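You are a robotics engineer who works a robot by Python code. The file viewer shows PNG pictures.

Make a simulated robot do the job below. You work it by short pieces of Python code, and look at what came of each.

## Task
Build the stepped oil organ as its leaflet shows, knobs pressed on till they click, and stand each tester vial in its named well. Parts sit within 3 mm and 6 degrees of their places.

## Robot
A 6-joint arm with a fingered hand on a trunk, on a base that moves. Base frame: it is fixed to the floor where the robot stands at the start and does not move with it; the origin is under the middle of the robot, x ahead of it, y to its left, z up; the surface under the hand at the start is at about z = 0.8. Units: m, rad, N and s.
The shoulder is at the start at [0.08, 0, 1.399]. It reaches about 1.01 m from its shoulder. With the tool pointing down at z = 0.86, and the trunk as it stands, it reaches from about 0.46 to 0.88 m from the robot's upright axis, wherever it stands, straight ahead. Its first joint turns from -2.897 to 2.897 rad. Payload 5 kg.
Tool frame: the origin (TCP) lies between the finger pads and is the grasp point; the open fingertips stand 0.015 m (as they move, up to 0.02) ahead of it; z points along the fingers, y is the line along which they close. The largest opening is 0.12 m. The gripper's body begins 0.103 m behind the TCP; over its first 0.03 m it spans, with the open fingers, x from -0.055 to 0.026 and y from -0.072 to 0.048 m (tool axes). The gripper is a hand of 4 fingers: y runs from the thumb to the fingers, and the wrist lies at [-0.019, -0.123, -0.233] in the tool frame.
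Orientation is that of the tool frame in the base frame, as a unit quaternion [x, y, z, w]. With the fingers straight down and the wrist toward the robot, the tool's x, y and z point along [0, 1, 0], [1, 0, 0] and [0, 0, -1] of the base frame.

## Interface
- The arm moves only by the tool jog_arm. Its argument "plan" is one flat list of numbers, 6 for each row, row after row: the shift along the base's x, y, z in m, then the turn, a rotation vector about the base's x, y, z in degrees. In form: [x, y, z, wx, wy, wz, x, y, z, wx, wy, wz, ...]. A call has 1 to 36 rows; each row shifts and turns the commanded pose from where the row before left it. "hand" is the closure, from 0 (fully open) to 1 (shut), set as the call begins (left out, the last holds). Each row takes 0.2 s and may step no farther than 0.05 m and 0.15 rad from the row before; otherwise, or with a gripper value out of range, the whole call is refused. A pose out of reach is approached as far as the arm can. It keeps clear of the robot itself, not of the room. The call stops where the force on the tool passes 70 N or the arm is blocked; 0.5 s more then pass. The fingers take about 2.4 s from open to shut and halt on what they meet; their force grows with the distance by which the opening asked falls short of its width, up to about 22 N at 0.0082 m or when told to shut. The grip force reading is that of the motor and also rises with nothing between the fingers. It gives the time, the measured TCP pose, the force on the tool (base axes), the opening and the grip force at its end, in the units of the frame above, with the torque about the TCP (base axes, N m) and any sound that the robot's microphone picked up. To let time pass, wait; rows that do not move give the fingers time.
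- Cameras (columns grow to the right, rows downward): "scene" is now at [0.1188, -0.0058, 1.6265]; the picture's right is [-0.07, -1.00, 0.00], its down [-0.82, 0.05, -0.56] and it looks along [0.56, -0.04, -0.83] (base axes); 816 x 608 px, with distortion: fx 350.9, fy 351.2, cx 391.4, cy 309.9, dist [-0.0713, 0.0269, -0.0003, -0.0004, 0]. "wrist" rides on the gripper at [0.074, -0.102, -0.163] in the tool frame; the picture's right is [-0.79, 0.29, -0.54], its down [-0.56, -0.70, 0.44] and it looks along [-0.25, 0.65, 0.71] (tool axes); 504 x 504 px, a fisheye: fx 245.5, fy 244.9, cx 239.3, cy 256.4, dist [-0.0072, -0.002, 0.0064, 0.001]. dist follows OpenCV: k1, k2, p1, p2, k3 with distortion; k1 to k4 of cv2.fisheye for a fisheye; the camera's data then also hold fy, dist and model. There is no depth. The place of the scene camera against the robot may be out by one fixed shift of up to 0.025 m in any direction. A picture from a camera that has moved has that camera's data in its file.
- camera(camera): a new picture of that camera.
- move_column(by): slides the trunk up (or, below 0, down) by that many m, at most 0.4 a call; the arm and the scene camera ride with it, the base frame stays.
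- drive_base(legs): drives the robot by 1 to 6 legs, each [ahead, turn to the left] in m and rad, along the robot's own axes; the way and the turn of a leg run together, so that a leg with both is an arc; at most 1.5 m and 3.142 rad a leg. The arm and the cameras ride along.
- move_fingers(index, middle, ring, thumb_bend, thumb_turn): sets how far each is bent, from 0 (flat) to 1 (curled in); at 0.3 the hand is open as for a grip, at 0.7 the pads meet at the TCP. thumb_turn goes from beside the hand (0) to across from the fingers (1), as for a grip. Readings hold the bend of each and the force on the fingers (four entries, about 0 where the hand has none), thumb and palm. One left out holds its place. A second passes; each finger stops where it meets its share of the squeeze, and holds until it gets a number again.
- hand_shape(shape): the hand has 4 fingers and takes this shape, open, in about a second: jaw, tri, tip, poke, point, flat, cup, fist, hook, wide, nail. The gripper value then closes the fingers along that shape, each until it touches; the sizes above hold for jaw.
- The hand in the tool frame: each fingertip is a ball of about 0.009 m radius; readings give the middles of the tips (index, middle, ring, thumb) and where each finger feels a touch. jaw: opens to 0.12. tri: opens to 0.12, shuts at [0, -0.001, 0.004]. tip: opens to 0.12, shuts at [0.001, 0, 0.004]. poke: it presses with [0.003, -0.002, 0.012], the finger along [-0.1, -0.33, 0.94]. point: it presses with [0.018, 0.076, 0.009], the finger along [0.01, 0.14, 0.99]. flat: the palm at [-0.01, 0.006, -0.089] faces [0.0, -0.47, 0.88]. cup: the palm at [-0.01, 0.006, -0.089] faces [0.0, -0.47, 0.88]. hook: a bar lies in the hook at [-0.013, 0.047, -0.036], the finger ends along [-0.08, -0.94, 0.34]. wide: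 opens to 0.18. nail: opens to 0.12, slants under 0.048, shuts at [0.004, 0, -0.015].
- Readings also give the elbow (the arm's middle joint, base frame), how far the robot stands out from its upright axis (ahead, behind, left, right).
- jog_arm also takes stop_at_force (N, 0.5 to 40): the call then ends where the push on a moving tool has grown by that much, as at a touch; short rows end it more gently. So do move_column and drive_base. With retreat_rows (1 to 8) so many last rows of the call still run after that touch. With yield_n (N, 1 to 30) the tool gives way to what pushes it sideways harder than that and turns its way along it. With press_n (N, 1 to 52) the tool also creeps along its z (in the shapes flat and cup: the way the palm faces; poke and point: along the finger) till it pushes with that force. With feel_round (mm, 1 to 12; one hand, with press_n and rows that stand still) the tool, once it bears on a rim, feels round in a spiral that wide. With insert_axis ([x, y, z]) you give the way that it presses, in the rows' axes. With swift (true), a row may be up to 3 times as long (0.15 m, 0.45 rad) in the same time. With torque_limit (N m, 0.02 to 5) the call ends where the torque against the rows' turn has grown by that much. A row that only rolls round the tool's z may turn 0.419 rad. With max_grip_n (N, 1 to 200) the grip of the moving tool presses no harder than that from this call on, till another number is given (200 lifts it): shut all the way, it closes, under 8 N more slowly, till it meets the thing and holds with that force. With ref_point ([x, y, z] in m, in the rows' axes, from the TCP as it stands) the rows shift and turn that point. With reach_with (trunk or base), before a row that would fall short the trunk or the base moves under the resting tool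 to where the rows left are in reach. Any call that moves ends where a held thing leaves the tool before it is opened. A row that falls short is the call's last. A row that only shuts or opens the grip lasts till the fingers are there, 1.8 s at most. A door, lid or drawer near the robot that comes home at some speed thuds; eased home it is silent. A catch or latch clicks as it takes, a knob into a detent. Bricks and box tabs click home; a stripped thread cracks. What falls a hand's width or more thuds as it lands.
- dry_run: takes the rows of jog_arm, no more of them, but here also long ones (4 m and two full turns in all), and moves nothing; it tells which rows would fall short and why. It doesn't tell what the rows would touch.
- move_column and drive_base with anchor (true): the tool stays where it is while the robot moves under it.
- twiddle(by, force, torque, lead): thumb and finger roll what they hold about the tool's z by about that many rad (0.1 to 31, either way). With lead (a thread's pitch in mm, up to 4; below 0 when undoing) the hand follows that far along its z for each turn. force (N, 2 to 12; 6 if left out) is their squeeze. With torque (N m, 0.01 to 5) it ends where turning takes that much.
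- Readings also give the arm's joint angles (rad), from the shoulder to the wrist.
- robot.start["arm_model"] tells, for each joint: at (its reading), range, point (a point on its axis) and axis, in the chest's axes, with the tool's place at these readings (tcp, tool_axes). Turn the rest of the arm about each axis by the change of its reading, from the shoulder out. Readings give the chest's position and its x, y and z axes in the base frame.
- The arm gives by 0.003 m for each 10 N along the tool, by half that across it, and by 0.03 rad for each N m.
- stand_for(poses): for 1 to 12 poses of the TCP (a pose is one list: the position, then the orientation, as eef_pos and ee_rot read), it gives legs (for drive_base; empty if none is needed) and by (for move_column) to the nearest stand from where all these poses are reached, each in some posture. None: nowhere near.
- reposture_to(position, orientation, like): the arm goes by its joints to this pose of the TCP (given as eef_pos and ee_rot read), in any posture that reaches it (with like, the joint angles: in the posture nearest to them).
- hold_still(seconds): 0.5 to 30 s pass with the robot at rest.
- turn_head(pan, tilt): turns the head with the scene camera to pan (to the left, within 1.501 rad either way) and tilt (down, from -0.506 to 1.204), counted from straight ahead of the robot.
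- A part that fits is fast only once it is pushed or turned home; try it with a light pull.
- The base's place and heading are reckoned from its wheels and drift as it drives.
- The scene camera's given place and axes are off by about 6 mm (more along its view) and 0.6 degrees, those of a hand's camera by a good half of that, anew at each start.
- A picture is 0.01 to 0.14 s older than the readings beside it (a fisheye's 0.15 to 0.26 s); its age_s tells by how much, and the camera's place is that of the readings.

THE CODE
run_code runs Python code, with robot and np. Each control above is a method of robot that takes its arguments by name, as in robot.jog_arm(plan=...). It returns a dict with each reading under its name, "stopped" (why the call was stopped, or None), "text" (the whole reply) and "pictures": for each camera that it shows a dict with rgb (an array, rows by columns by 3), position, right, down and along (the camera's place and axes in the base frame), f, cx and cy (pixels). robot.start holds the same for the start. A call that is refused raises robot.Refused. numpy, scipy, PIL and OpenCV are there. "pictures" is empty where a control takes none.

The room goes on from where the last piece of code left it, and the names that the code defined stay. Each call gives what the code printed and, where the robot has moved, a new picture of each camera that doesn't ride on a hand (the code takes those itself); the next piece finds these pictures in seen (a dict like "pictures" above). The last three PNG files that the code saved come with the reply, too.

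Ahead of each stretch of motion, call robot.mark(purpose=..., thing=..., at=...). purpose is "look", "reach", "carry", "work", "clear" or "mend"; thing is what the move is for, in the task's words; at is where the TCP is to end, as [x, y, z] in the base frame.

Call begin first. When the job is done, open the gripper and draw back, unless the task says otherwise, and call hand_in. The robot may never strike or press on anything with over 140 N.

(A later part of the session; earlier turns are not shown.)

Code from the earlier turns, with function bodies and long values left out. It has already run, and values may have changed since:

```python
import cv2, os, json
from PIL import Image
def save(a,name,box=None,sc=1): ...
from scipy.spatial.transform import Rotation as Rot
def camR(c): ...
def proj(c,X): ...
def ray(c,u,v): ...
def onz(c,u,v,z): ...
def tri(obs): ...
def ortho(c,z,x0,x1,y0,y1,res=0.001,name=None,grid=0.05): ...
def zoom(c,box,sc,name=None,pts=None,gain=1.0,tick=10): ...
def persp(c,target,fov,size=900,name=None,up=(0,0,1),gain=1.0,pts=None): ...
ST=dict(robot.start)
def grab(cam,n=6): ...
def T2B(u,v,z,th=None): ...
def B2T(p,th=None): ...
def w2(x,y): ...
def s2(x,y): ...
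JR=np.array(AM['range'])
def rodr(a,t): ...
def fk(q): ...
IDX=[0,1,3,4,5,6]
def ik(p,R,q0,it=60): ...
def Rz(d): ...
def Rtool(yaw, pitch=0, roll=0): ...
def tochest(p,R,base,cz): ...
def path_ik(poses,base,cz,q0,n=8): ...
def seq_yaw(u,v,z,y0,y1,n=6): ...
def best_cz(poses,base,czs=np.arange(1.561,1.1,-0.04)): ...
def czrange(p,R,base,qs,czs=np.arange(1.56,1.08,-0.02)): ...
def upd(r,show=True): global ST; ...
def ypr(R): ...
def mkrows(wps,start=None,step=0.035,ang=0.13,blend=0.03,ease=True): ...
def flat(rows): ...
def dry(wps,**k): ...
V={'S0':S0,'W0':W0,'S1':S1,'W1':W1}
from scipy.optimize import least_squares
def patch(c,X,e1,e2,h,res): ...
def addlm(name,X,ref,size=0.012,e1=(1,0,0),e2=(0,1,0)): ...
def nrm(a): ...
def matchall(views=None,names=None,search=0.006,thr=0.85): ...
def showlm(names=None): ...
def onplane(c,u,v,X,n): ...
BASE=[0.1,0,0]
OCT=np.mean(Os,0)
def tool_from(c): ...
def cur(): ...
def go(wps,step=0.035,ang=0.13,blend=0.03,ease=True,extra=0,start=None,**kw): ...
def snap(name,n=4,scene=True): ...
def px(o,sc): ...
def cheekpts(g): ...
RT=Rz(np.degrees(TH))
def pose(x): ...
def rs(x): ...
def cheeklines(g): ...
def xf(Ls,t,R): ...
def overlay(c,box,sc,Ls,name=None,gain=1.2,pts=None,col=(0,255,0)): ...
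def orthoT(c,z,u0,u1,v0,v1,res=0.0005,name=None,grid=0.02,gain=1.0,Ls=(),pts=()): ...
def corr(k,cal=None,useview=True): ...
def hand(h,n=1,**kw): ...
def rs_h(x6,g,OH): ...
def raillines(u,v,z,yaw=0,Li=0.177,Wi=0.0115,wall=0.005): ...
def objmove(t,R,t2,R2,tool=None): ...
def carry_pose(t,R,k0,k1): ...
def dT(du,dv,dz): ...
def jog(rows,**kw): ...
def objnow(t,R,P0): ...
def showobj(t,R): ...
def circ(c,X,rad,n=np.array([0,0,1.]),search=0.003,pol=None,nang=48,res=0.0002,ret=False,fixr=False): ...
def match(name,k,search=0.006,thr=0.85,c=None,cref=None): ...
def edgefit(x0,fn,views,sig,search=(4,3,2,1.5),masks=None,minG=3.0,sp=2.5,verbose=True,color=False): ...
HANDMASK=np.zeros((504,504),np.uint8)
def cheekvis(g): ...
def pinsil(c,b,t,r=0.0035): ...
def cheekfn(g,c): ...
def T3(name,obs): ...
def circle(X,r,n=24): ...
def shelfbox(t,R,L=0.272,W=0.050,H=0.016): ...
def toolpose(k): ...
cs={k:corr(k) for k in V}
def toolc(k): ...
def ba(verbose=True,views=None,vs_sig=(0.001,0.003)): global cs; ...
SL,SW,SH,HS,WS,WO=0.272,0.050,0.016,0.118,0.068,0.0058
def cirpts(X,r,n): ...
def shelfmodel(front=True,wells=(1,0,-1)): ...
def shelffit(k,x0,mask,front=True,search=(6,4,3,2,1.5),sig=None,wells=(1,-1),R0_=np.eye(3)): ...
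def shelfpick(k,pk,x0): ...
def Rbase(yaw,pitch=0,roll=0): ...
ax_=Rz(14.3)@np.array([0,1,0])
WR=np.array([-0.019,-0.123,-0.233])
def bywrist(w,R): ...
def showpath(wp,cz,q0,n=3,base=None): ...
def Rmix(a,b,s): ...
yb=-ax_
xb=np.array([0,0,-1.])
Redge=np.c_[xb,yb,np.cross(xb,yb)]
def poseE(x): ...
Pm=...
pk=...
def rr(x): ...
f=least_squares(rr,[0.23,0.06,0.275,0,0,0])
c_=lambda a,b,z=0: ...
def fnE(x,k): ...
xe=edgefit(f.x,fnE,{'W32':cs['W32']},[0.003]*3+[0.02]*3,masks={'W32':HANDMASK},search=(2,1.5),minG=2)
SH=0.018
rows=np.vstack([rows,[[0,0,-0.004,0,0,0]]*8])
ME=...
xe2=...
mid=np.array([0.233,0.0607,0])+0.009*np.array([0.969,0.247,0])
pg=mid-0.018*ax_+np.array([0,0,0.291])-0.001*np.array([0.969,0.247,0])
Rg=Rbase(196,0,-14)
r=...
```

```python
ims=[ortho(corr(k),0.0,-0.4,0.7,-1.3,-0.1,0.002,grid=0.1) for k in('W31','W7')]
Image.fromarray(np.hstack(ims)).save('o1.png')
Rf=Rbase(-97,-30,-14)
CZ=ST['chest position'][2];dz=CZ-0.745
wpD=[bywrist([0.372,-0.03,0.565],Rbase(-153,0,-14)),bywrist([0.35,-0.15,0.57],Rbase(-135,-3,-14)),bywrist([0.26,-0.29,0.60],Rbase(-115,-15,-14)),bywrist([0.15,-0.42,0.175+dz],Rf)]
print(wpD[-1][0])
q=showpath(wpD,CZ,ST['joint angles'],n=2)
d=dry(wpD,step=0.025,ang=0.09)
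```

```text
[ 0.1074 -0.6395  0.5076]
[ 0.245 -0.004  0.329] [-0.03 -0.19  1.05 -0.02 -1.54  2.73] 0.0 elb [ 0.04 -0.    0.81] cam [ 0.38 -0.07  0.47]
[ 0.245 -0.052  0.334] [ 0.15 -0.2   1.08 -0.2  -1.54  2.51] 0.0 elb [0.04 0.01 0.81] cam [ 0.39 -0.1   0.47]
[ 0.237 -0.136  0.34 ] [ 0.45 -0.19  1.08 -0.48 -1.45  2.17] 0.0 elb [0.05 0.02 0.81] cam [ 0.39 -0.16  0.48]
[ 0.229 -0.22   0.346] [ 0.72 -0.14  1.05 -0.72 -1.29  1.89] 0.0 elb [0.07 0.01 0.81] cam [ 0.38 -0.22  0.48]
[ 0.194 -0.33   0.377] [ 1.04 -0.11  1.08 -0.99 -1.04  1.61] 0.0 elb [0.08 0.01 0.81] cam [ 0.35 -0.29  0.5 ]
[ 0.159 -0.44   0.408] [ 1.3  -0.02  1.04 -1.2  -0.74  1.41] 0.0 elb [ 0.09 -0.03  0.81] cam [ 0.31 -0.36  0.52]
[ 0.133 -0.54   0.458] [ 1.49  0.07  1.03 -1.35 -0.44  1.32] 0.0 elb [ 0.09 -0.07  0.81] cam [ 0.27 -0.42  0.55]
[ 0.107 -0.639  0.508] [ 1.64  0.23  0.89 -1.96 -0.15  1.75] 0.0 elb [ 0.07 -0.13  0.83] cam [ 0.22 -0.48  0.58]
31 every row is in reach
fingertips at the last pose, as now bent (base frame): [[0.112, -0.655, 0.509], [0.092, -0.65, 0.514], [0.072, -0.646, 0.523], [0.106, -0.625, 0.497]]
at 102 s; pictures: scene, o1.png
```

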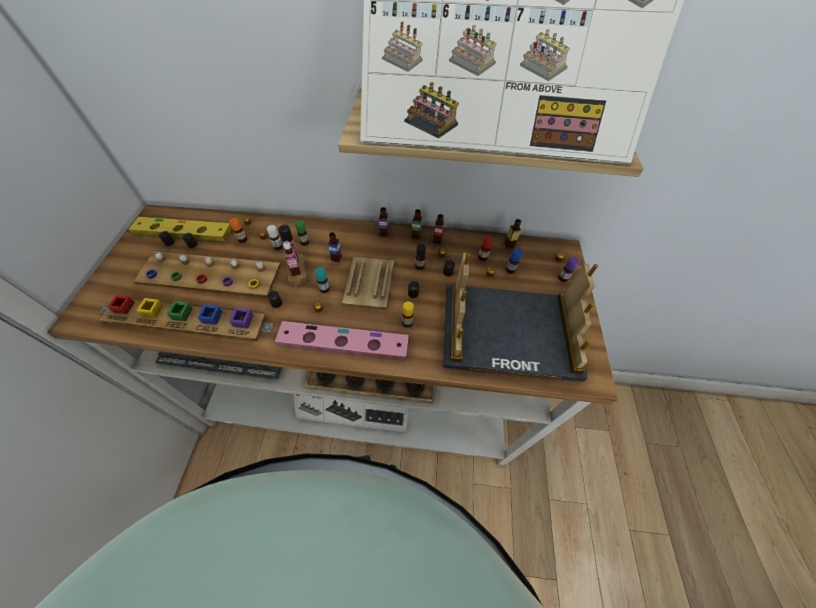

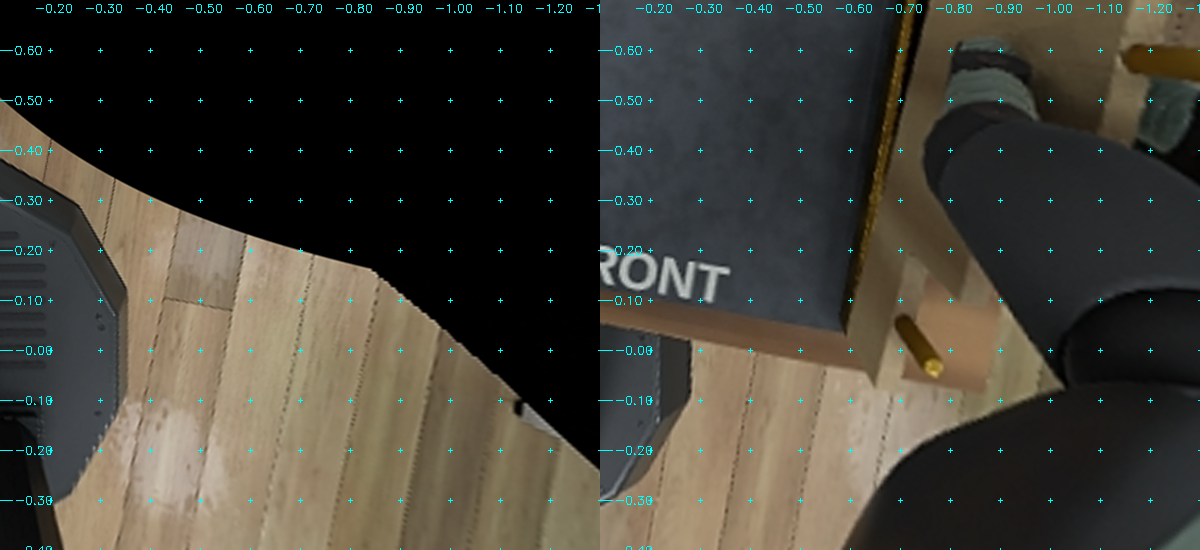

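```python
import inspect
print(type(cs), list(cs.keys())[:10])
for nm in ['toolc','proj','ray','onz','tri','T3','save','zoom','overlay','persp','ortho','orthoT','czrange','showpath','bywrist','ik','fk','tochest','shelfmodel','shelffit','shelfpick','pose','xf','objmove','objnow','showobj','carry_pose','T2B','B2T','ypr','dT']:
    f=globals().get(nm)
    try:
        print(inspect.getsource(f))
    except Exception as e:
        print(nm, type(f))
print({k:(np.round(v,3).tolist() if isinstance(v,(list,np.ndarray,tuple)) and not isinstance(v[0] if len(v) else 0,(str,dict)) else v) for k,v in ST.items() if k not in ('pictures','text')})
print([(np.round(p,3),ypr(R).round(1)) for p,R in wpD])
```

```text
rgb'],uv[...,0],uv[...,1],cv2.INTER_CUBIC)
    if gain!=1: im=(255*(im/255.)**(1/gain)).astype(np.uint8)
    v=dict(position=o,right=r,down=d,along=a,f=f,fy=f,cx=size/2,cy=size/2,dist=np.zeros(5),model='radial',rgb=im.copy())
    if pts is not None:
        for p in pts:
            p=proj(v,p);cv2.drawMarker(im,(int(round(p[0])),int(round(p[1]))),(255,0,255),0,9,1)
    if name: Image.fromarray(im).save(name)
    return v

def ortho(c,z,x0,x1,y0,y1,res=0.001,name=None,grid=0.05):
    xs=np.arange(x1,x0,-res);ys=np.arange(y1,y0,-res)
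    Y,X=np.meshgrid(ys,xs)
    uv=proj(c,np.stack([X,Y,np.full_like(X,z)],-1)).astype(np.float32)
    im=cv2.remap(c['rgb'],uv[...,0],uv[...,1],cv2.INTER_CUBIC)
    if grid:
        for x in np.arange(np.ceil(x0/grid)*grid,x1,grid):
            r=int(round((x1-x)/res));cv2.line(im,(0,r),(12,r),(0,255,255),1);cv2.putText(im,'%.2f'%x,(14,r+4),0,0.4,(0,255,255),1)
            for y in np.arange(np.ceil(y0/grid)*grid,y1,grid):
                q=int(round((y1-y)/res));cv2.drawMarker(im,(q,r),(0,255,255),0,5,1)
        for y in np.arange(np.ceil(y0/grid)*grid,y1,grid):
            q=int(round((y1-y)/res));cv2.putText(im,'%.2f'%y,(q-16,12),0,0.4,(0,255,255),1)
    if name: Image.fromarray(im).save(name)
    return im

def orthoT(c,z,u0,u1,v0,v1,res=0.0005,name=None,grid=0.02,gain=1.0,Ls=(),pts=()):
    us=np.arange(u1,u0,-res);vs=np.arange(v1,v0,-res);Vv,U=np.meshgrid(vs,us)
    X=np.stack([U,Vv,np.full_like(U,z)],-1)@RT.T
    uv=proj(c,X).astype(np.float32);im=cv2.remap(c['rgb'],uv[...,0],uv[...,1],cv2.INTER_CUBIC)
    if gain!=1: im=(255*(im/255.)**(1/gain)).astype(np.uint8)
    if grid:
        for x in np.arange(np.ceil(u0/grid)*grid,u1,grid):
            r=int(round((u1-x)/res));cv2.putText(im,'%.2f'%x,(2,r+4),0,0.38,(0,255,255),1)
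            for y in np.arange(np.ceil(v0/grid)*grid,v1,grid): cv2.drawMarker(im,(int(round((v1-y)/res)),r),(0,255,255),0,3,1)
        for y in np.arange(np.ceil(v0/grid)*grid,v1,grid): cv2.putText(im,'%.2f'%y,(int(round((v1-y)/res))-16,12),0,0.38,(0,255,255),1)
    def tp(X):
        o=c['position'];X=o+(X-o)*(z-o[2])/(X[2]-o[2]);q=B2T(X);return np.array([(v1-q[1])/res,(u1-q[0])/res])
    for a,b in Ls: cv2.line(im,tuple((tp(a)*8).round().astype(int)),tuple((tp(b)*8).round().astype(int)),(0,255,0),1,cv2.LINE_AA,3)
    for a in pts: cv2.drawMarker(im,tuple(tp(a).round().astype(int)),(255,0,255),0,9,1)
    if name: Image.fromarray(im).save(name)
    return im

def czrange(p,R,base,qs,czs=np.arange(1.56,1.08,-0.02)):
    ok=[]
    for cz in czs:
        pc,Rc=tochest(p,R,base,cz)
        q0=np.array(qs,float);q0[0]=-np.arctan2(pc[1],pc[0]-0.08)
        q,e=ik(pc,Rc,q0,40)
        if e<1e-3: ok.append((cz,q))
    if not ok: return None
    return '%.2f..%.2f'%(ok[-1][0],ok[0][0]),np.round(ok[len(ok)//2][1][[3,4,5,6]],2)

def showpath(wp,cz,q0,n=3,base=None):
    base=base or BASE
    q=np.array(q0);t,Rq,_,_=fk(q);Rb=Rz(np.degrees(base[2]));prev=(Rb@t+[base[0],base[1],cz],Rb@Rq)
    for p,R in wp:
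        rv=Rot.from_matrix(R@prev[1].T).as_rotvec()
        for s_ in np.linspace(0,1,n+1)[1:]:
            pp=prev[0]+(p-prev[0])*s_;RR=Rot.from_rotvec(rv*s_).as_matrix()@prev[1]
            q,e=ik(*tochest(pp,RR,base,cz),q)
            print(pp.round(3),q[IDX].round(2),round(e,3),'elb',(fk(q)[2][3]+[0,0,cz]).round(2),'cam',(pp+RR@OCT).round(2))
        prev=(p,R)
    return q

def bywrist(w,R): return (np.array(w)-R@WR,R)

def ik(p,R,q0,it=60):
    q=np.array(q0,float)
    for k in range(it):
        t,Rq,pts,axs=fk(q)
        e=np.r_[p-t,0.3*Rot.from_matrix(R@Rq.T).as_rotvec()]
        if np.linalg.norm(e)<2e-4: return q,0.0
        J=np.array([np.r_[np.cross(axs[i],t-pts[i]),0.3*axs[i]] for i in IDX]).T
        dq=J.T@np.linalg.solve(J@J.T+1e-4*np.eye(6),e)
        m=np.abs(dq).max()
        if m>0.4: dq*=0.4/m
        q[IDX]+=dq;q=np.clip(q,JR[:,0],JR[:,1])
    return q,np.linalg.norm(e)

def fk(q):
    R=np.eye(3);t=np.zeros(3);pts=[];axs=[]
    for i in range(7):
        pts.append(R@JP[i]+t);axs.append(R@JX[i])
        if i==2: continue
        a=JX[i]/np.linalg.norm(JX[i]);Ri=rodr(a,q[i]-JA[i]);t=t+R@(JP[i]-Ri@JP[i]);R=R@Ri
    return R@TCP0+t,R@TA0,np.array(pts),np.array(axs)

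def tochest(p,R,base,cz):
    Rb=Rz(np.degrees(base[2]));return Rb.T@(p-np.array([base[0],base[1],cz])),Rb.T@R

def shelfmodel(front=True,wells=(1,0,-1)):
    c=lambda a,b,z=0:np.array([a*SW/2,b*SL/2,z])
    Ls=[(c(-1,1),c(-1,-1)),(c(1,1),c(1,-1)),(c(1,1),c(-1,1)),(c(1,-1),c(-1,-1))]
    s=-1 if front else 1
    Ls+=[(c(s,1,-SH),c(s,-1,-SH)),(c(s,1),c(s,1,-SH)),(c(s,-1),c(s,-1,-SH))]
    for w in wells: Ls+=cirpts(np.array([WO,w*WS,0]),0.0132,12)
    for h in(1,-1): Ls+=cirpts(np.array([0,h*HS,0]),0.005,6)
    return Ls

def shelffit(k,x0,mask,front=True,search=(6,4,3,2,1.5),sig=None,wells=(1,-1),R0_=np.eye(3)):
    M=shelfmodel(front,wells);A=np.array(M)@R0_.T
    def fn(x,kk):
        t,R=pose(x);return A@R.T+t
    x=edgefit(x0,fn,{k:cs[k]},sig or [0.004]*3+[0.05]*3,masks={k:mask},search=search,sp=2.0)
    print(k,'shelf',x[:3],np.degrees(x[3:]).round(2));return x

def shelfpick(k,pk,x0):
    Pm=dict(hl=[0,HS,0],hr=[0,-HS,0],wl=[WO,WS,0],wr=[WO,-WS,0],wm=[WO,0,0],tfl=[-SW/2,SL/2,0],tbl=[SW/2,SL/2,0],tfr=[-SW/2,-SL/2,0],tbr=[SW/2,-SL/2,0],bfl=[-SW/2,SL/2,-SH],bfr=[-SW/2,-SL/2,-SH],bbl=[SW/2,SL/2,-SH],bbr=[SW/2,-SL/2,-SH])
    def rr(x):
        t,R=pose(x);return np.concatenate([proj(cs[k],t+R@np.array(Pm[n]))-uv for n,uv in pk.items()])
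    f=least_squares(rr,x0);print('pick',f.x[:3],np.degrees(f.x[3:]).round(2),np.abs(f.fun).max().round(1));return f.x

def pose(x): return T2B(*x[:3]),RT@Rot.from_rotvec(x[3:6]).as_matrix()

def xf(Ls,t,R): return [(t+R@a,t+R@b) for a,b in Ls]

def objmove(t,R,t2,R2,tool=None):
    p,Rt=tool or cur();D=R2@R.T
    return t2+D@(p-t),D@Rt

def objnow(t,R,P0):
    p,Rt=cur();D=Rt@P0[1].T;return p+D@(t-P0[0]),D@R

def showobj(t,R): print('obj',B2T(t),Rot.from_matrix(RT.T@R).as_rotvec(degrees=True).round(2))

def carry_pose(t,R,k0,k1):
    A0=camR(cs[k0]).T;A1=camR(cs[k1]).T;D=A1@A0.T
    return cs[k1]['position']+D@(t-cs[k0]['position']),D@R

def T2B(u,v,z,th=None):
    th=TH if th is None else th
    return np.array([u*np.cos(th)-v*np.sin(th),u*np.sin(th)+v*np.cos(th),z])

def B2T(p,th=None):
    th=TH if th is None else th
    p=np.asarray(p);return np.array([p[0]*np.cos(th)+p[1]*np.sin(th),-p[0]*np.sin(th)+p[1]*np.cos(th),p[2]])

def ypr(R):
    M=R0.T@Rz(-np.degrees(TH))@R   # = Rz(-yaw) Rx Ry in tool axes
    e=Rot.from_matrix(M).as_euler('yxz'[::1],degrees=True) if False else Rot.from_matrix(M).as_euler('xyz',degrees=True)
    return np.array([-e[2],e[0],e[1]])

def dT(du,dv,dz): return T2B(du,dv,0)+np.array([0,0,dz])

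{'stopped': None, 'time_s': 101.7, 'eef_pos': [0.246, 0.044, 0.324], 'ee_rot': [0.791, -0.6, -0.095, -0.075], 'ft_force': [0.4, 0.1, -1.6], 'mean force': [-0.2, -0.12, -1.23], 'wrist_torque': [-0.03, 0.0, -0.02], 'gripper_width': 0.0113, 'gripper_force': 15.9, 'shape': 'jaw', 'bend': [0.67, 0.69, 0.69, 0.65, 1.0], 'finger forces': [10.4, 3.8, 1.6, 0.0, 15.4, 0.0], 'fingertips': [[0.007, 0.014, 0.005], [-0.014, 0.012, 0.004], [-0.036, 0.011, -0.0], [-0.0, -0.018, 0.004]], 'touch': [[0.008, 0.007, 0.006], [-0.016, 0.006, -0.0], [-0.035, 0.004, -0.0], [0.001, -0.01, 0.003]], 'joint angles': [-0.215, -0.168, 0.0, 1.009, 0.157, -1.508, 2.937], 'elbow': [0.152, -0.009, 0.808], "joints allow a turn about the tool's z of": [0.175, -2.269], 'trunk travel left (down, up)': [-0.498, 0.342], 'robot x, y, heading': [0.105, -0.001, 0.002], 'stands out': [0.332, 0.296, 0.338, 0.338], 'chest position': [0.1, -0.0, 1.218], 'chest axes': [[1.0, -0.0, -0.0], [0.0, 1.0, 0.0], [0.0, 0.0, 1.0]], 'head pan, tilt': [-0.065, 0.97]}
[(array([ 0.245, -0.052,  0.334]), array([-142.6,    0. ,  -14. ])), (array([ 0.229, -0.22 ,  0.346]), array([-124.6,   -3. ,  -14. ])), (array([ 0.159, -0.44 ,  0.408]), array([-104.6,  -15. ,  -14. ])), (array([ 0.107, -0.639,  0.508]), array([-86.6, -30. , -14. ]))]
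at 102 s; pictures: none, as the robot has not moved
```

```python
w=robot.camera(camera='wrist')['pictures']['wrist'];s=robot.camera(camera='scene')['pictures']['scene']
Image.fromarray(w['rgb']).resize((1008,1008),Image.BICUBIC).save('w.png');Image.fromarray(s['rgb']).save('s.png')
```

```text
at 102 s; pictures: w.png, s.png
```

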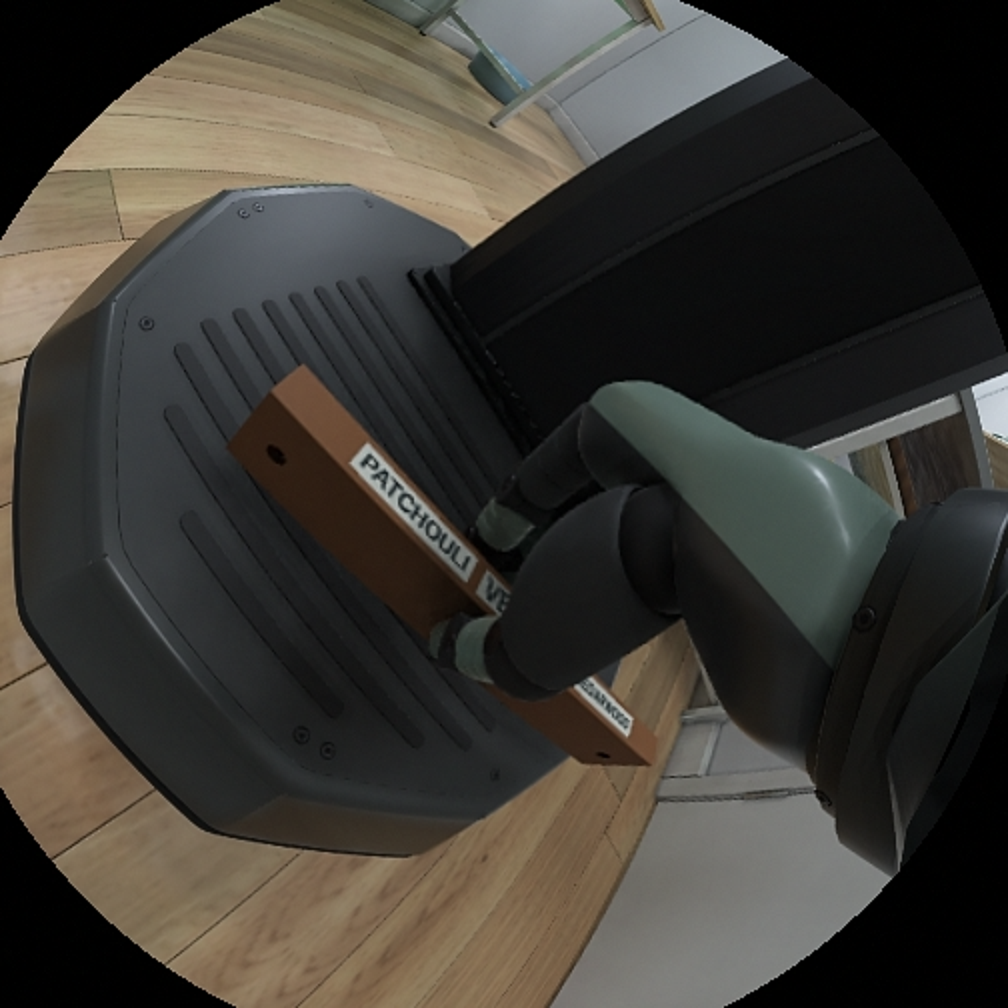

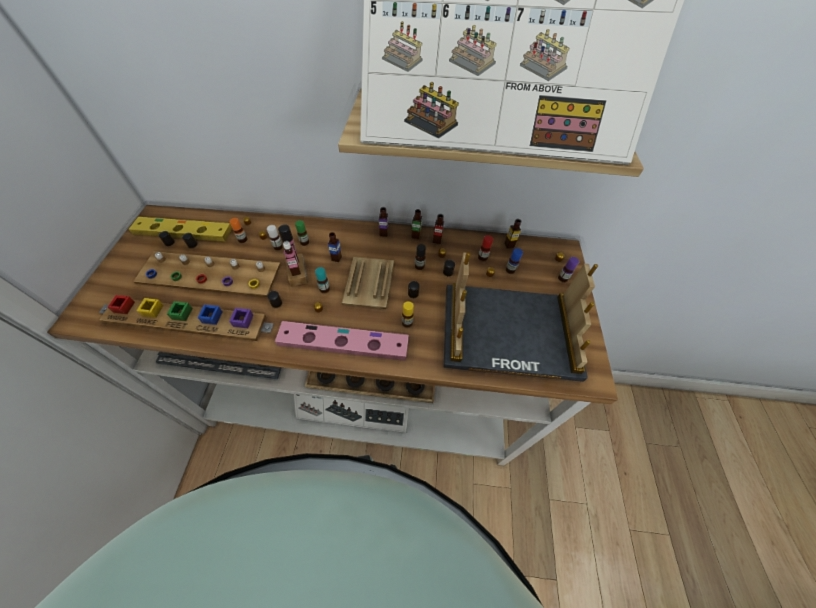

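```python
print(JR, IDX, WR, OCT)
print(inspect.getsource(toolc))
print(type(V), list(V.keys())[-10:], list(cs.keys())[-10:])
# shelf axes in tool frame (first guess)
su=np.array([np.sin(np.radians(14)),0,np.cos(np.radians(14))]);sz=np.array([0,1.,0]);sv=np.cross(sz,su)
SinT=np.c_[su,sv,sz]   # shelf->tool
Rh=RT@SinT.T           # tool in base, shelf at yaw 0
pH=T2B(0.566,-0.192,0.864)
print(Rh.round(3),pH, pH+Rh@WR)
for back in (0,0.05,0.1,0.15,0.2,0.3):
    b=[0.1-back,0,0]
    for cz in (1.5,1.4,1.3,1.2,1.1):
        pc,Rc=tochest(pH,Rh,b,cz)
        best=None
        for q0 in ([0.5,0.2,0,1.0,0,1.0,0],[0.5,0.2,0,1.0,0,1.0,0.8],[1.0,0.0,0,0.8,-0.5,1.2,1.5],[0.5,0.2,0,1.0,0,1.0,-0.8]):
            q,e=ik(pc,Rc,q0,80)
            if best is None or e<best[1]-1e-6: best=(q,e)
        q,e=best
        print(back,cz,q[IDX].round(2),round(e,3),'elb',fk(q)[2][3].round(2))
```

```text
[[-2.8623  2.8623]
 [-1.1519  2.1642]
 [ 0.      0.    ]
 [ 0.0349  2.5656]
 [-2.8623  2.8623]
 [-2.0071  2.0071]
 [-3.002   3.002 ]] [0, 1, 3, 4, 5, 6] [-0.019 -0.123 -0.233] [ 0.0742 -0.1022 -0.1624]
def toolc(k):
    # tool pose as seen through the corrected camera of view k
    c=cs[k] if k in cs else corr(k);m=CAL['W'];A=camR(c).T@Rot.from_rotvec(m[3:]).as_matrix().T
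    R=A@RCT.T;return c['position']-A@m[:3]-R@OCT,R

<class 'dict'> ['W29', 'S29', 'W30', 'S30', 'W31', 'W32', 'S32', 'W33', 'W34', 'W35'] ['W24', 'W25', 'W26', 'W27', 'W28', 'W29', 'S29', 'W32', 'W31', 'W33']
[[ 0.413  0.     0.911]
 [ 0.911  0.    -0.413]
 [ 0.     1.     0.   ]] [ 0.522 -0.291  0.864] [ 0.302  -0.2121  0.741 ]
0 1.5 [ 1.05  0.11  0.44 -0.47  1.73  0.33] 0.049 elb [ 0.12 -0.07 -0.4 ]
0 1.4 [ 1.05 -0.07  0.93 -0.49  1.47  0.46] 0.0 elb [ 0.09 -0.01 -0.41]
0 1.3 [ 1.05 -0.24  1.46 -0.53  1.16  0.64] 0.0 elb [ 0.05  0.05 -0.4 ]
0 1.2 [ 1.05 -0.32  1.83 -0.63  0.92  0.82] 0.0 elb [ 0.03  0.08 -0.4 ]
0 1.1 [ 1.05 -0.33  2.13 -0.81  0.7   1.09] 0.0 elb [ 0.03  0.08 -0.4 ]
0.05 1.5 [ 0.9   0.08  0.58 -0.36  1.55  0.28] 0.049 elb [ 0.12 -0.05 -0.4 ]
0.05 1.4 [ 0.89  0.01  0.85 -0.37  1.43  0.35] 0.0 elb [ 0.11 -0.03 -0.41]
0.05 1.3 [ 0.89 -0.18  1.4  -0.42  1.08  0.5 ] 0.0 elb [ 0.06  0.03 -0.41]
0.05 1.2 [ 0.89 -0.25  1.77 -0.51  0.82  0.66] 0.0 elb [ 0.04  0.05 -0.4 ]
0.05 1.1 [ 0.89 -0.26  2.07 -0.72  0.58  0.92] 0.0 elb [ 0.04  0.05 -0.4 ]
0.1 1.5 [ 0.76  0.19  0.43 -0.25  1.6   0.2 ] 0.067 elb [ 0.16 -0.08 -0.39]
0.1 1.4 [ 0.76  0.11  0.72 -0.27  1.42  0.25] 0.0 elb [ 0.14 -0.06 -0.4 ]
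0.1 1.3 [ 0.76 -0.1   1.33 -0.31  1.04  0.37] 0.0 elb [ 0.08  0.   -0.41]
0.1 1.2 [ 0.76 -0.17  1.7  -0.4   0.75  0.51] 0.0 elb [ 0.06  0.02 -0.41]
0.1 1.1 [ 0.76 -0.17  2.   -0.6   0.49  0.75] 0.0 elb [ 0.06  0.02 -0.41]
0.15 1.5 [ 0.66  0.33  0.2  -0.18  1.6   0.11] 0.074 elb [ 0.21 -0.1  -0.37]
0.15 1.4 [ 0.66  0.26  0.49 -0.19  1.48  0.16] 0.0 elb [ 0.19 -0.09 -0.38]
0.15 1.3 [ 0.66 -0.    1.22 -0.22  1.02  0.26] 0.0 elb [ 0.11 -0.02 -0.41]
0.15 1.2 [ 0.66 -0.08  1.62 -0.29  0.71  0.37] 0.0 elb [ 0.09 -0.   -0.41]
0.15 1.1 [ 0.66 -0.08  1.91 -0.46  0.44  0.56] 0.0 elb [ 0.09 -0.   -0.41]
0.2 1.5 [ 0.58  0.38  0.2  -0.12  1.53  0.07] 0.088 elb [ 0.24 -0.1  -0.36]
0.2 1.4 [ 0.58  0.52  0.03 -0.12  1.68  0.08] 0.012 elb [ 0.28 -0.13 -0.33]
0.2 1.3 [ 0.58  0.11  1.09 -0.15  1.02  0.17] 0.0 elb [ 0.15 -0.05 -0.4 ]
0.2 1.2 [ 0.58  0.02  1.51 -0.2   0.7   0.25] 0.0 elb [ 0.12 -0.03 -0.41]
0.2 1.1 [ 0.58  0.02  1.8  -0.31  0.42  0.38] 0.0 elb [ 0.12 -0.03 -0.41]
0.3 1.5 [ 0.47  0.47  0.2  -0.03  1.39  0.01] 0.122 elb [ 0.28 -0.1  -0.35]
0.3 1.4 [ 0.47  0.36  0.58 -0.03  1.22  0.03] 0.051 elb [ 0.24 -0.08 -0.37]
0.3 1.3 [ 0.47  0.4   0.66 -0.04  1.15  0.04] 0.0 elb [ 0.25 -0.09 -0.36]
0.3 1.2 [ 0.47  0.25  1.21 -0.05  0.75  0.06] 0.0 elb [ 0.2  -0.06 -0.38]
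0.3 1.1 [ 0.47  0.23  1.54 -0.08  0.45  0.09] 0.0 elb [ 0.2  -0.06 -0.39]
at 102 s; pictures: none, as the robot has not moved
```

```python
cs['W35']=corr('W35')
c=cs['W35'];p,R=toolc('W35');print(p,ST['eef_pos'])
# camera in tool frame
def intool(c,p,R):
    d=dict(c);d['position']=R.T@(c['position']-p)
    for k in('right','down','along'): d[k]=R.T@c[k]
    return d
CT=intool(c,p,R);print(CT['position'])
res=0.0002
zs=np.arange(-0.14,0.05,res);ys=np.arange(0.04,-0.11,-res)
Z,Y=np.meshgrid(zs,ys)
uv=proj(CT,np.stack([0*Z,Y,Z],-1)).astype(np.float32)
im=cv2.remap(CT['rgb'],uv[...,0],uv[...,1],cv2.INTER_CUBIC);im=(255*(im/255.)**(1/1.6)).astype(np.uint8)
for z in np.arange(-0.14,0.05,0.02):
    q=int((z+0.14)/res);cv2.line(im,(q,0),(q,im.shape[0]),(0,255,255),1);cv2.putText(im,'%.2f'%z,(q+2,12),0,0.4,(0,255,255),1)
for y in np.arange(-0.10,0.04,0.02):
    q=int((0.04-y)/res);cv2.line(im,(0,q),(im.shape[1],q),(0,255,255),1);cv2.putText(im,'%.2f'%y,(2,q-2),0,0.4,(0,255,255),1)
Image.fromarray(im).save('a.png')
zoom(CT,(100,160,360,400),4,'b.png',gain=1.6,pts=[np.array(t) for t in ST['fingertips']])
```

```text
[0.2462 0.0453 0.3236] [0.2462, 0.0438, 0.3245]
[ 0.0727 -0.1056 -0.168 ]
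at 102 s; pictures: a.png, b.png
```

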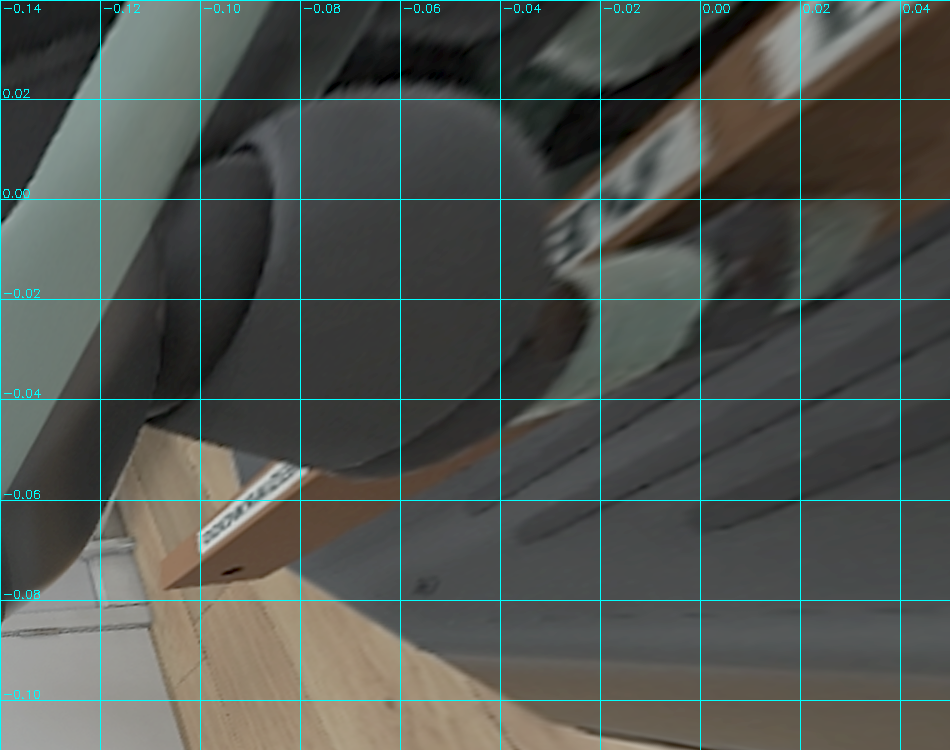

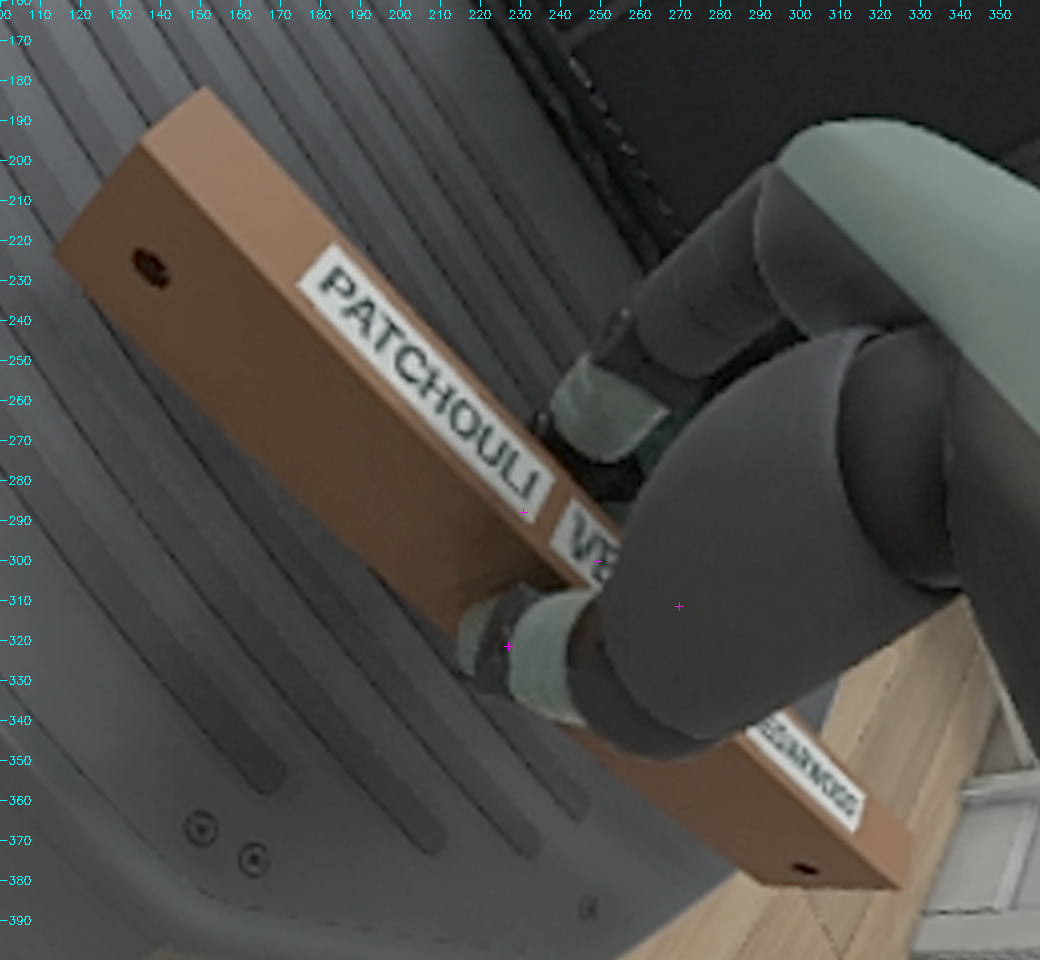

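```python
PmU=dict(hlu=[0,HS,-SH],hru=[0,-HS,-SH],tfl=[-SW/2,SL/2,0],tfr=[-SW/2,-SL/2,0],bfl=[-SW/2,SL/2,-SH],bfr=[-SW/2,-SL/2,-SH],bbl=[SW/2,SL/2,-SH],bbr=[SW/2,-SL/2,-SH])
f_=px((100,160),4)
pk=dict(tfl=f_(206,86),bfl=f_(140,143),bbl=f_(52,254),hlu=f_(151,269),tfr=f_(914,836),bfr=f_(901,888),bbr=f_(762,885),hru=f_(805,868))
def inhand(CT,pk,x0):
    def rr(x):
        R=Rot.from_rotvec(x[3:]).as_matrix()@SinT
        return np.concatenate([proj(CT,x[:3]+R@np.array(PmU[n]))-uv for n,uv in pk.items()])
    f=least_squares(rr,x0);print(f.x[:3].round(4),np.degrees(f.x[3:]).round(2),f.fun.round(1));return f.x
xh=inhand(CT,pk,np.array([-0.015,0.008,0.014,0,0,0]))
tS=xh[:3];RS=Rot.from_rotvec(xh[3:]).as_matrix()@SinT
for n,t in zip(['i','m','r','t'],ST['fingertips']): print(n,(RS.T@(np.array(t)-tS)*1000).round(1))
def toolfor(u,v,ztop,yaw=0):
    R=RT@Rz(yaw)@RS.T;return T2B(u,v,ztop)-R@tS,R
pF,RF=toolfor(0.576,-0.192,0.8725);print(B2T(pF),B2T(pF+RF@WR))
for nm,a in dict(fin=(0.576,-0.192,0.8725),pre=(0.562,-0.192,0.93),hi=(0.52,-0.24,1.0,-10)).items():
    q,e=ik(*tochest(*toolfor(*a),BASE,1.39),[1.05,-0.07,0,0.93,-0.49,1.47,0.46]);print(nm,q[IDX].round(2),e,fk(q)[2][3].round(2))
```

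```text
[-0.0162  0.0079  0.0114] [-1.88 -0.58  4.15] [-0.4  0.1 -0.2 -0.7 -0.2 -0.1  1.   0.7  0.  -0.1  0.2  0.4  0.2  0.1 -0.6 -0.3]
i [-0.5 24.4  4.3]
m [-6.9  4.6  4.6]
r [-15.9 -16.    5.3]
t [ -5.3  15.5 -26.9]
[ 0.5683 -0.1741  0.8639] [ 0.3314 -0.146   0.7503]
fin [ 1.04 -0.13  1.08 -0.55  1.39  0.45] 0.0 [ 0.07  0.01 -0.41]
pre [ 1.09 -0.25  1.39 -0.61  1.25  0.6 ] 0.0 [ 0.05  0.06 -0.4 ]
hi [ 1.22 -0.36  1.69 -0.63  1.06  0.68] 0.0 [ 0.04  0.1  -0.39]
at 102 s; pictures: none, as the robot has not moved
```

```python
from scipy.interpolate import CubicSpline, PchipInterpolator
def q7(q6): 
    q=np.zeros(7);q[IDX]=q6;return q
def fkb(q,cz,base=None):
    base=base or BASE;t,Rq,pts,_=fk(q);Rb=Rz(np.degrees(base[2]));o=np.array([base[0],base[1],cz])
    return Rb@t+o,Rb@Rq,pts@Rb.T+o
CZ=1.39
qpre,e=ik(*tochest(*toolfor(0.555,-0.192,0.94),BASE,CZ),[1.05,-0.07,0,0.93,-0.49,1.47,0.46])
qhi,e=ik(*tochest(*toolfor(0.50,-0.28,1.005,-17),BASE,CZ),[1.05,-0.07,0,0.93,-0.49,1.47,0.46])
print(qpre[IDX].round(2),qhi[IDX].round(2))
Qw=np.array([np.array(ST['joint angles'])[IDX],[0.8,-0.08,1.03,0.12,-1.35,2.65],[1.5,-0.03,1.15,-0.05,-0.75,1.85],[1.68,-0.1,1.4,-0.3,0.15,1.15],[1.58,-0.22,1.62,-0.5,0.8,0.8],qhi[IDX],qpre[IDX]])
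def jpath(Qw,cz,step=0.045,ang=0.13,nd=400):
    s=np.r_[0,np.cumsum(np.linalg.norm(np.diff(Qw,axis=0),axis=1))]
    sp=PchipInterpolator(s,Qw);ss=np.linspace(0,s[-1],nd);Qd=sp(ss)
    P=[fkb(q7(q),cz) for q in Qd]
    c=[max(np.linalg.norm(P[i+1][0]-P[i][0])/step,Rot.from_matrix(P[i+1][1]@P[i][1].T).magnitude()/ang) for i in range(nd-1)]
    c=np.r_[0,np.cumsum(c)];n=int(np.ceil(c[-1]+1.5));wt=np.ones(n);wt[0]=0.5;wt[-1]=0.35;wt[-2]=0.7
    cc=np.r_[0,np.cumsum(wt)]/wt.sum()*c[-1]
    return sp(np.interp(cc,c,ss))
Qr=jpath(Qw,CZ);print(len(Qr))
cor=np.array([[a*SW/2,b*SL/2,z] for a in(-1,1) for b in np.linspace(-1,1,7) for z in(0,-SH)])
handpts=np.array([WR+[0,-0.05,0],OCT+[0.02,-0.02,0],[0,-0.06,-0.06],[0,-0.075,-0.12],[0,0.06,-0.06],[-0.06,0,-0.12]])
def clear(p,R):
    X=np.vstack([(tS+cor@RS.T)@R.T+p,handpts@R.T+p]);Tt=np.array([B2T(x) for x in X])
    def box(lo,hi): return np.min(np.linalg.norm(np.maximum(np.maximum(np.array(lo)-Tt,Tt-np.array(hi)),0),axis=1))
    d1=box([0.505,-0.39,0],[0.95,0.82,0.80]);d2=min(box([0.53,-0.335,0],[0.61,-0.05,0.882]),box([0.605,-0.335,0],[0.67,-0.05,0.922]),box([0.663,-0.335,0],[0.74,-0.05,0.962]))
    d3=np.min(np.linalg.norm(X[:,:2]-[0.1,0],axis=1))
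    return 'tab %.3f org %.3f axis %.3f'%(d1,d2,d3)
for q in Qr[::2]:
    p,R,pts=fkb(q7(q),CZ);print(q.round(2),p.round(2),clear(p,R),'elb',(pts[3]-[0.1,0,0]).round(2))
```

```text
[ 1.11 -0.28  1.44 -0.63  1.24  0.63] [ 1.27 -0.34  1.7  -0.59  1.01  0.64]
42
[-0.22 -0.17  1.01  0.16 -1.51  2.94] [0.25 0.04 0.5 ] tab 0.101 org 0.150 axis 0.092 elb [ 0.05 -0.01  0.98]
[-0.   -0.15  1.01  0.16 -1.5   2.91] [0.27 0.03 0.5 ] tab 0.073 org 0.124 axis 0.112 elb [ 0.06 -0.    0.98]
[ 0.3  -0.12  1.01  0.15 -1.47  2.85] [ 0.31 -0.01  0.5 ] tab 0.051 org 0.094 axis 0.143 elb [0.07 0.   0.98]
[ 0.62 -0.09  1.02  0.13 -1.4   2.73] [ 0.34 -0.08  0.5 ] tab 0.055 org 0.080 axis 0.178 elb [ 0.08 -0.    0.98]
[ 0.93 -0.07  1.04  0.11 -1.3   2.57] [ 0.34 -0.16  0.5 ] tab 0.060 org 0.111 axis 0.217 elb [ 0.09 -0.01  0.98]
[ 1.15 -0.05  1.06  0.07 -1.16  2.37] [ 0.33 -0.25  0.51] tab 0.055 org 0.080 axis 0.261 elb [ 0.09 -0.02  0.98]
[ 1.33 -0.04  1.09  0.02 -1.01  2.15] [ 0.29 -0.33  0.52] tab 0.077 org 0.102 axis 0.287 elb [ 0.09 -0.02  0.98]
[ 1.46 -0.03  1.13 -0.03 -0.83  1.94] [ 0.25 -0.41  0.55] tab 0.115 org 0.140 axis 0.323 elb [ 0.08 -0.03  0.98]
[ 1.53 -0.03  1.17 -0.07 -0.66  1.76] [ 0.22 -0.46  0.58] tab 0.153 org 0.178 axis 0.336 elb [ 0.08 -0.03  0.98]
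[ 1.59 -0.04  1.22 -0.12 -0.49  1.61] [ 0.2  -0.5   0.62] tab 0.189 org 0.217 axis 0.324 elb [ 0.08 -0.02  0.98]
[ 1.63 -0.05  1.26 -0.17 -0.31  1.47] [ 0.18 -0.53  0.67] tab 0.219 org 0.239 axis 0.312 elb [ 0.08 -0.02  0.98]
[ 1.66 -0.07  1.31 -0.22 -0.14  1.34] [ 0.17 -0.55  0.72] tab 0.222 org 0.233 axis 0.303 elb [ 0.08 -0.01  0.98]
[ 1.68 -0.09  1.36 -0.27  0.03  1.22] [ 0.17 -0.57  0.77] tab 0.222 org 0.225 axis 0.296 elb [ 0.08 -0.    0.98]
[ 1.68 -0.11  1.42 -0.32  0.21  1.12] [ 0.18 -0.57  0.83] tab 0.217 org 0.216 axis 0.292 elb [0.08 0.   0.98]
[ 1.67 -0.13  1.48 -0.37  0.38  1.02] [ 0.2  -0.57  0.88] tab 0.210 org 0.205 axis 0.289 elb [0.08 0.01 0.98]
[ 1.64 -0.16  1.54 -0.42  0.56  0.93] [ 0.24 -0.54  0.93] tab 0.200 org 0.181 axis 0.287 elb [0.08 0.03 0.98]
[ 1.6  -0.2   1.6  -0.48  0.74  0.84] [ 0.28 -0.51  0.98] tab 0.187 org 0.148 axis 0.283 elb [0.08 0.04 0.98]
[ 1.5  -0.26  1.65 -0.53  0.87  0.73] [ 0.34 -0.45  0.99] tab 0.163 org 0.122 axis 0.270 elb [0.08 0.07 0.99]
[ 1.36 -0.32  1.69 -0.57  0.95  0.66] [ 0.41 -0.39  0.99] tab 0.140 org 0.089 axis 0.257 elb [0.06 0.09 0.99]
[ 1.22 -0.34  1.67 -0.6   1.07  0.64] [ 0.46 -0.32  0.99] tab 0.122 org 0.068 axis 0.261 elb [0.05 0.09 0.99]
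[ 1.13 -0.29  1.49 -0.63  1.21  0.63] [ 0.5  -0.28  0.94] tab 0.089 org 0.028 axis 0.266 elb [0.05 0.07 0.99]
at 102 s; pictures: none, as the robot has not moved
```

```python
c=cs['W35']
for uv in [(408,270),(540,452),(450,264),(560,432)]:
    print(uv,[onz(c,uv[0]/2,uv[1]/2,z).round(3) for z in (0.255,0.28)])
# vertical edges of the column: intersect with plane x=const
for uv in [(480,340),(680,215),(870,135),(560,432),(780,345),(980,292),(460,255),(620,145),(785,60)]:
    r=ray(c,uv[0]/2,uv[1]/2);o=c['position']
    print(uv,[(o+r*(x-o[0])/r[0]).round(3) for x in (0.14,0.10)])
```

```text
(408, 270) [array([ 0.038, -0.141,  0.255]), array([ 0.078, -0.129,  0.28 ])]
(540, 452) [array([0.018, 0.049, 0.255]), array([0.06, 0.04, 0.28])]
(450, 264) [array([-0.028, -0.139,  0.255]), array([ 0.019, -0.127,  0.28 ])]
(560, 432) [array([-0.034,  0.051,  0.255]), array([0.014, 0.041, 0.28 ])]
(480, 340) [array([ 0.14 , -0.051,  0.333]), array([ 0.1  , -0.054,  0.311])]
(680, 215) [array([ 0.14 , -0.053,  0.459]), array([ 0.1  , -0.056,  0.458])]
(870, 135) [array([ 0.14 , -0.049,  0.56 ]), array([ 0.1  , -0.051,  0.575])]
(560, 432) [array([0.14 , 0.015, 0.346]), array([0.1  , 0.024, 0.325])]
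(780, 345) [array([0.14 , 0.02 , 0.472]), array([0.1  , 0.029, 0.473])]
(980, 292) [array([0.14 , 0.033, 0.581]), array([0.1  , 0.044, 0.599])]
(460, 255) [array([ 0.14 , -0.096,  0.352]), array([ 0.1  , -0.106,  0.332])]
(620, 145) [array([ 0.14 , -0.095,  0.455]), array([ 0.1  , -0.106,  0.452])]
(785, 60) [array([ 0.14 , -0.094,  0.544]), array([ 0.1  , -0.104,  0.557])]
at 102 s; pictures: none, as the robot has not moved
```

```python
qend,e=ik(*tochest(*toolfor(0.525,-0.20,0.96,0),BASE,CZ),qpre);print(qend[IDX].round(2),e,fk(q7(qend[IDX]))[2][3].round(2))
Qw=np.array([np.array(ST['joint angles'])[IDX],[0.8,-0.09,1.02,0.12,-1.35,2.6],[1.45,-0.05,1.13,-0.05,-0.75,1.8],[1.58,-0.12,1.38,-0.3,0.15,1.12],[1.48,-0.24,1.58,-0.52,0.8,0.78],qend[IDX]])
Qr=jpath(Qw,CZ,step=0.049,ang=0.146);print(len(Qr))
for q in Qr[::3].tolist()+[Qr[-1].tolist()]:
    q=np.array(q);p,R,pts=fkb(q7(q),CZ);print(q.round(2),p.round(2),clear(p,R),'elb',(pts[3]-[0.1,0,0]).round(2))
def qrows(Qr,cz):
    P=[fkb(q7(q),cz) for q in Qr]
    return np.array([np.r_[P[i+1][0]-P[i][0],Rot.from_matrix(P[i+1][1]@P[i][1].T).as_rotvec(degrees=True)] for i in range(len(P)-1)])
rows=qrows(Qr,CZ);print(np.linalg.norm(rows[:,:3],axis=1).max(),np.radians(np.linalg.norm(rows[:,3:],axis=1).max()))
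if len(rows)<=36: print(robot.dry_run(plan=flat(rows))['text'])
```

```text
[ 1.25 -0.32  1.54 -0.72  1.28  0.77] 0.0 [ 0.05  0.09 -0.4 ]
36
[-0.22 -0.17  1.01  0.16 -1.51  2.94] [0.25 0.04 0.5 ] tab 0.101 org 0.150 axis 0.092 elb [ 0.05 -0.01  0.98]
[ 0.2  -0.13  1.01  0.15 -1.48  2.85] [0.29 0.01 0.5 ] tab 0.059 org 0.117 axis 0.129 elb [0.06 0.   0.98]
[ 0.76 -0.09  1.02  0.12 -1.36  2.62] [ 0.34 -0.1   0.49] tab 0.073 org 0.098 axis 0.183 elb [ 0.08 -0.    0.98]
[ 1.17 -0.07  1.05  0.06 -1.13  2.27] [ 0.32 -0.24  0.5 ] tab 0.074 org 0.099 axis 0.248 elb [ 0.08 -0.01  0.98]
[ 1.41 -0.05  1.11 -0.02 -0.85  1.91] [ 0.27 -0.37  0.53] tab 0.117 org 0.142 axis 0.301 elb [ 0.08 -0.02  0.98]
[ 1.5  -0.06  1.17 -0.1  -0.57  1.63] [ 0.24 -0.45  0.58] tab 0.158 org 0.185 axis 0.319 elb [ 0.08 -0.02  0.98]
[ 1.55 -0.08  1.25 -0.18 -0.28  1.41] [ 0.22 -0.51  0.66] tab 0.180 org 0.198 axis 0.303 elb [ 0.08 -0.01  0.98]
[ 1.58 -0.1   1.34 -0.26  0.01  1.21] [ 0.22 -0.55  0.74] tab 0.172 org 0.188 axis 0.290 elb [0.08 0.   0.98]
[ 1.57 -0.14  1.43 -0.34  0.29  1.03] [ 0.24 -0.55  0.83] tab 0.153 org 0.173 axis 0.284 elb [0.08 0.02 0.98]
[ 1.53 -0.19  1.54 -0.43  0.56  0.85] [ 0.29 -0.52  0.91] tab 0.149 org 0.112 axis 0.279 elb [0.08 0.04 0.98]
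[ 1.45 -0.26  1.58 -0.56  0.9   0.78] [ 0.37 -0.44  0.96] tab 0.144 org 0.085 axis 0.267 elb [0.07 0.07 0.99]
[ 1.3  -0.31  1.56 -0.68  1.19  0.77] [ 0.46 -0.32  0.96] tab 0.117 org 0.061 axis 0.256 elb [0.06 0.08 0.99]
[ 1.25 -0.32  1.54 -0.72  1.28  0.77] [ 0.48 -0.27  0.95] tab 0.106 org 0.059 axis 0.251 elb [0.05 0.09 0.99]
0.04798939461721125 0.1430555103865223
every row is in reach
fingertips at the last pose, as now bent (base frame): [[0.484, -0.267, 0.793], [0.475, -0.286, 0.793], [0.462, -0.304, 0.794], [0.478, -0.274, 0.762]]
at 102 s; pictures: scene
```

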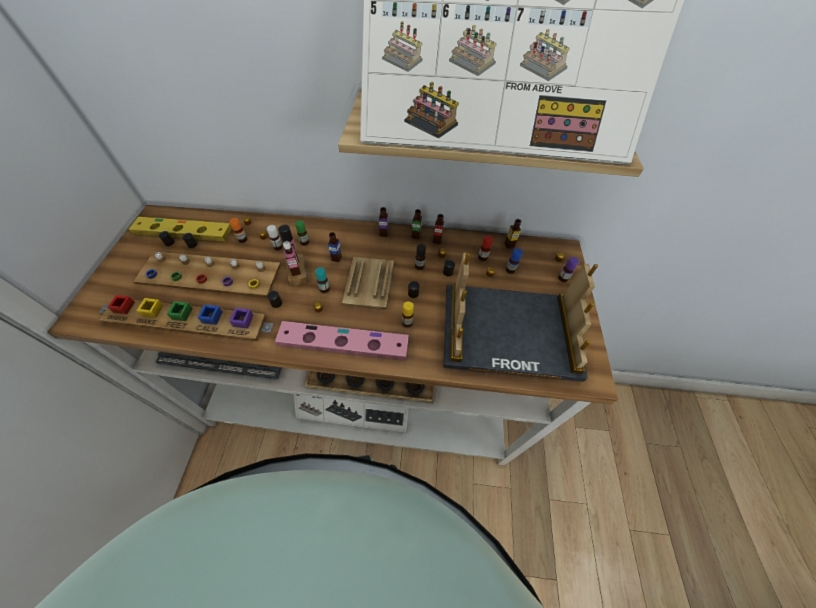

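```python
pE=fkb(q7(Qr[-1]),CZ)[0]
robot.mark(purpose='mend',thing='brown shelf',at=[round(float(x),3) for x in pE])
upd(robot.move_column(by=round(CZ-ST['chest position'][2],3)))
d=robot.dry_run(plan=flat(rows));print(d['text'])
if 'every row is in reach' in d['text'] and ST['stopped'] is None and ST['gripper_width']>0.008:
    upd(robot.jog_arm(plan=flat(rows)))
    print(ST['finger forces'],ST['fingertips'])
snap('36');save(V['W36']['rgb'],'w.png',sc=2)
```

```text
t 104.4 stop None | T [0.2328 0.0887 0.4962] ypr [-153.9    0.3  -13.9] F [-0.5, 0.3, -0.8] Tq [-0.02, 0.01, -0.01] w 0.0114 g 16.5 cz 1.3915 q [-0.215, -0.164, 0.0, 1.002, 0.157, -1.503, 2.936]
    {'touch': [[0.0077, 0.0069, 0.0056], [-0.0157, 0.0059, 0.001], [-0.035, 0.0052, 0.0001], [0.0002, -0.0104, 0.0026]]}
every row is in reach
fingertips at the last pose, as now bent (base frame): [[0.485, -0.266, 0.964], [0.475, -0.287, 0.964], [0.463, -0.304, 0.966], [0.478, -0.274, 0.934]]
t 112.0 stop None | T [ 0.5164 -0.1795  0.9525] ypr [-13.6 -87.8  -4.1] F [0.3, -0.7, -1.0] Tq [0.08, 0.0, 0.03] w 0.0084 g 15.8 cz 1.3915 q [1.246, -0.332, 0.0, 1.55, -0.723, 1.269, 0.773]
    {'touch': [[0.0071, 0.007, 0.0047], [-0.0142, 0.0055, 0.0016], [-0.0355, 0.005, 0.0], [-0.0014, -0.0121, 0.0039]], "joints allow a turn about the tool's z of": [0.349, -2.967]}
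[11.1, 2.4, 1.3, 0.0, 16.0, 0.1] [[0.0075, 0.0131, 0.0049], [-0.0146, 0.012, 0.0046], [-0.0358, 0.0114, -0.0005], [-0.0003, -0.02, 0.004]]
at 112 s; pictures: scene, w.png
```

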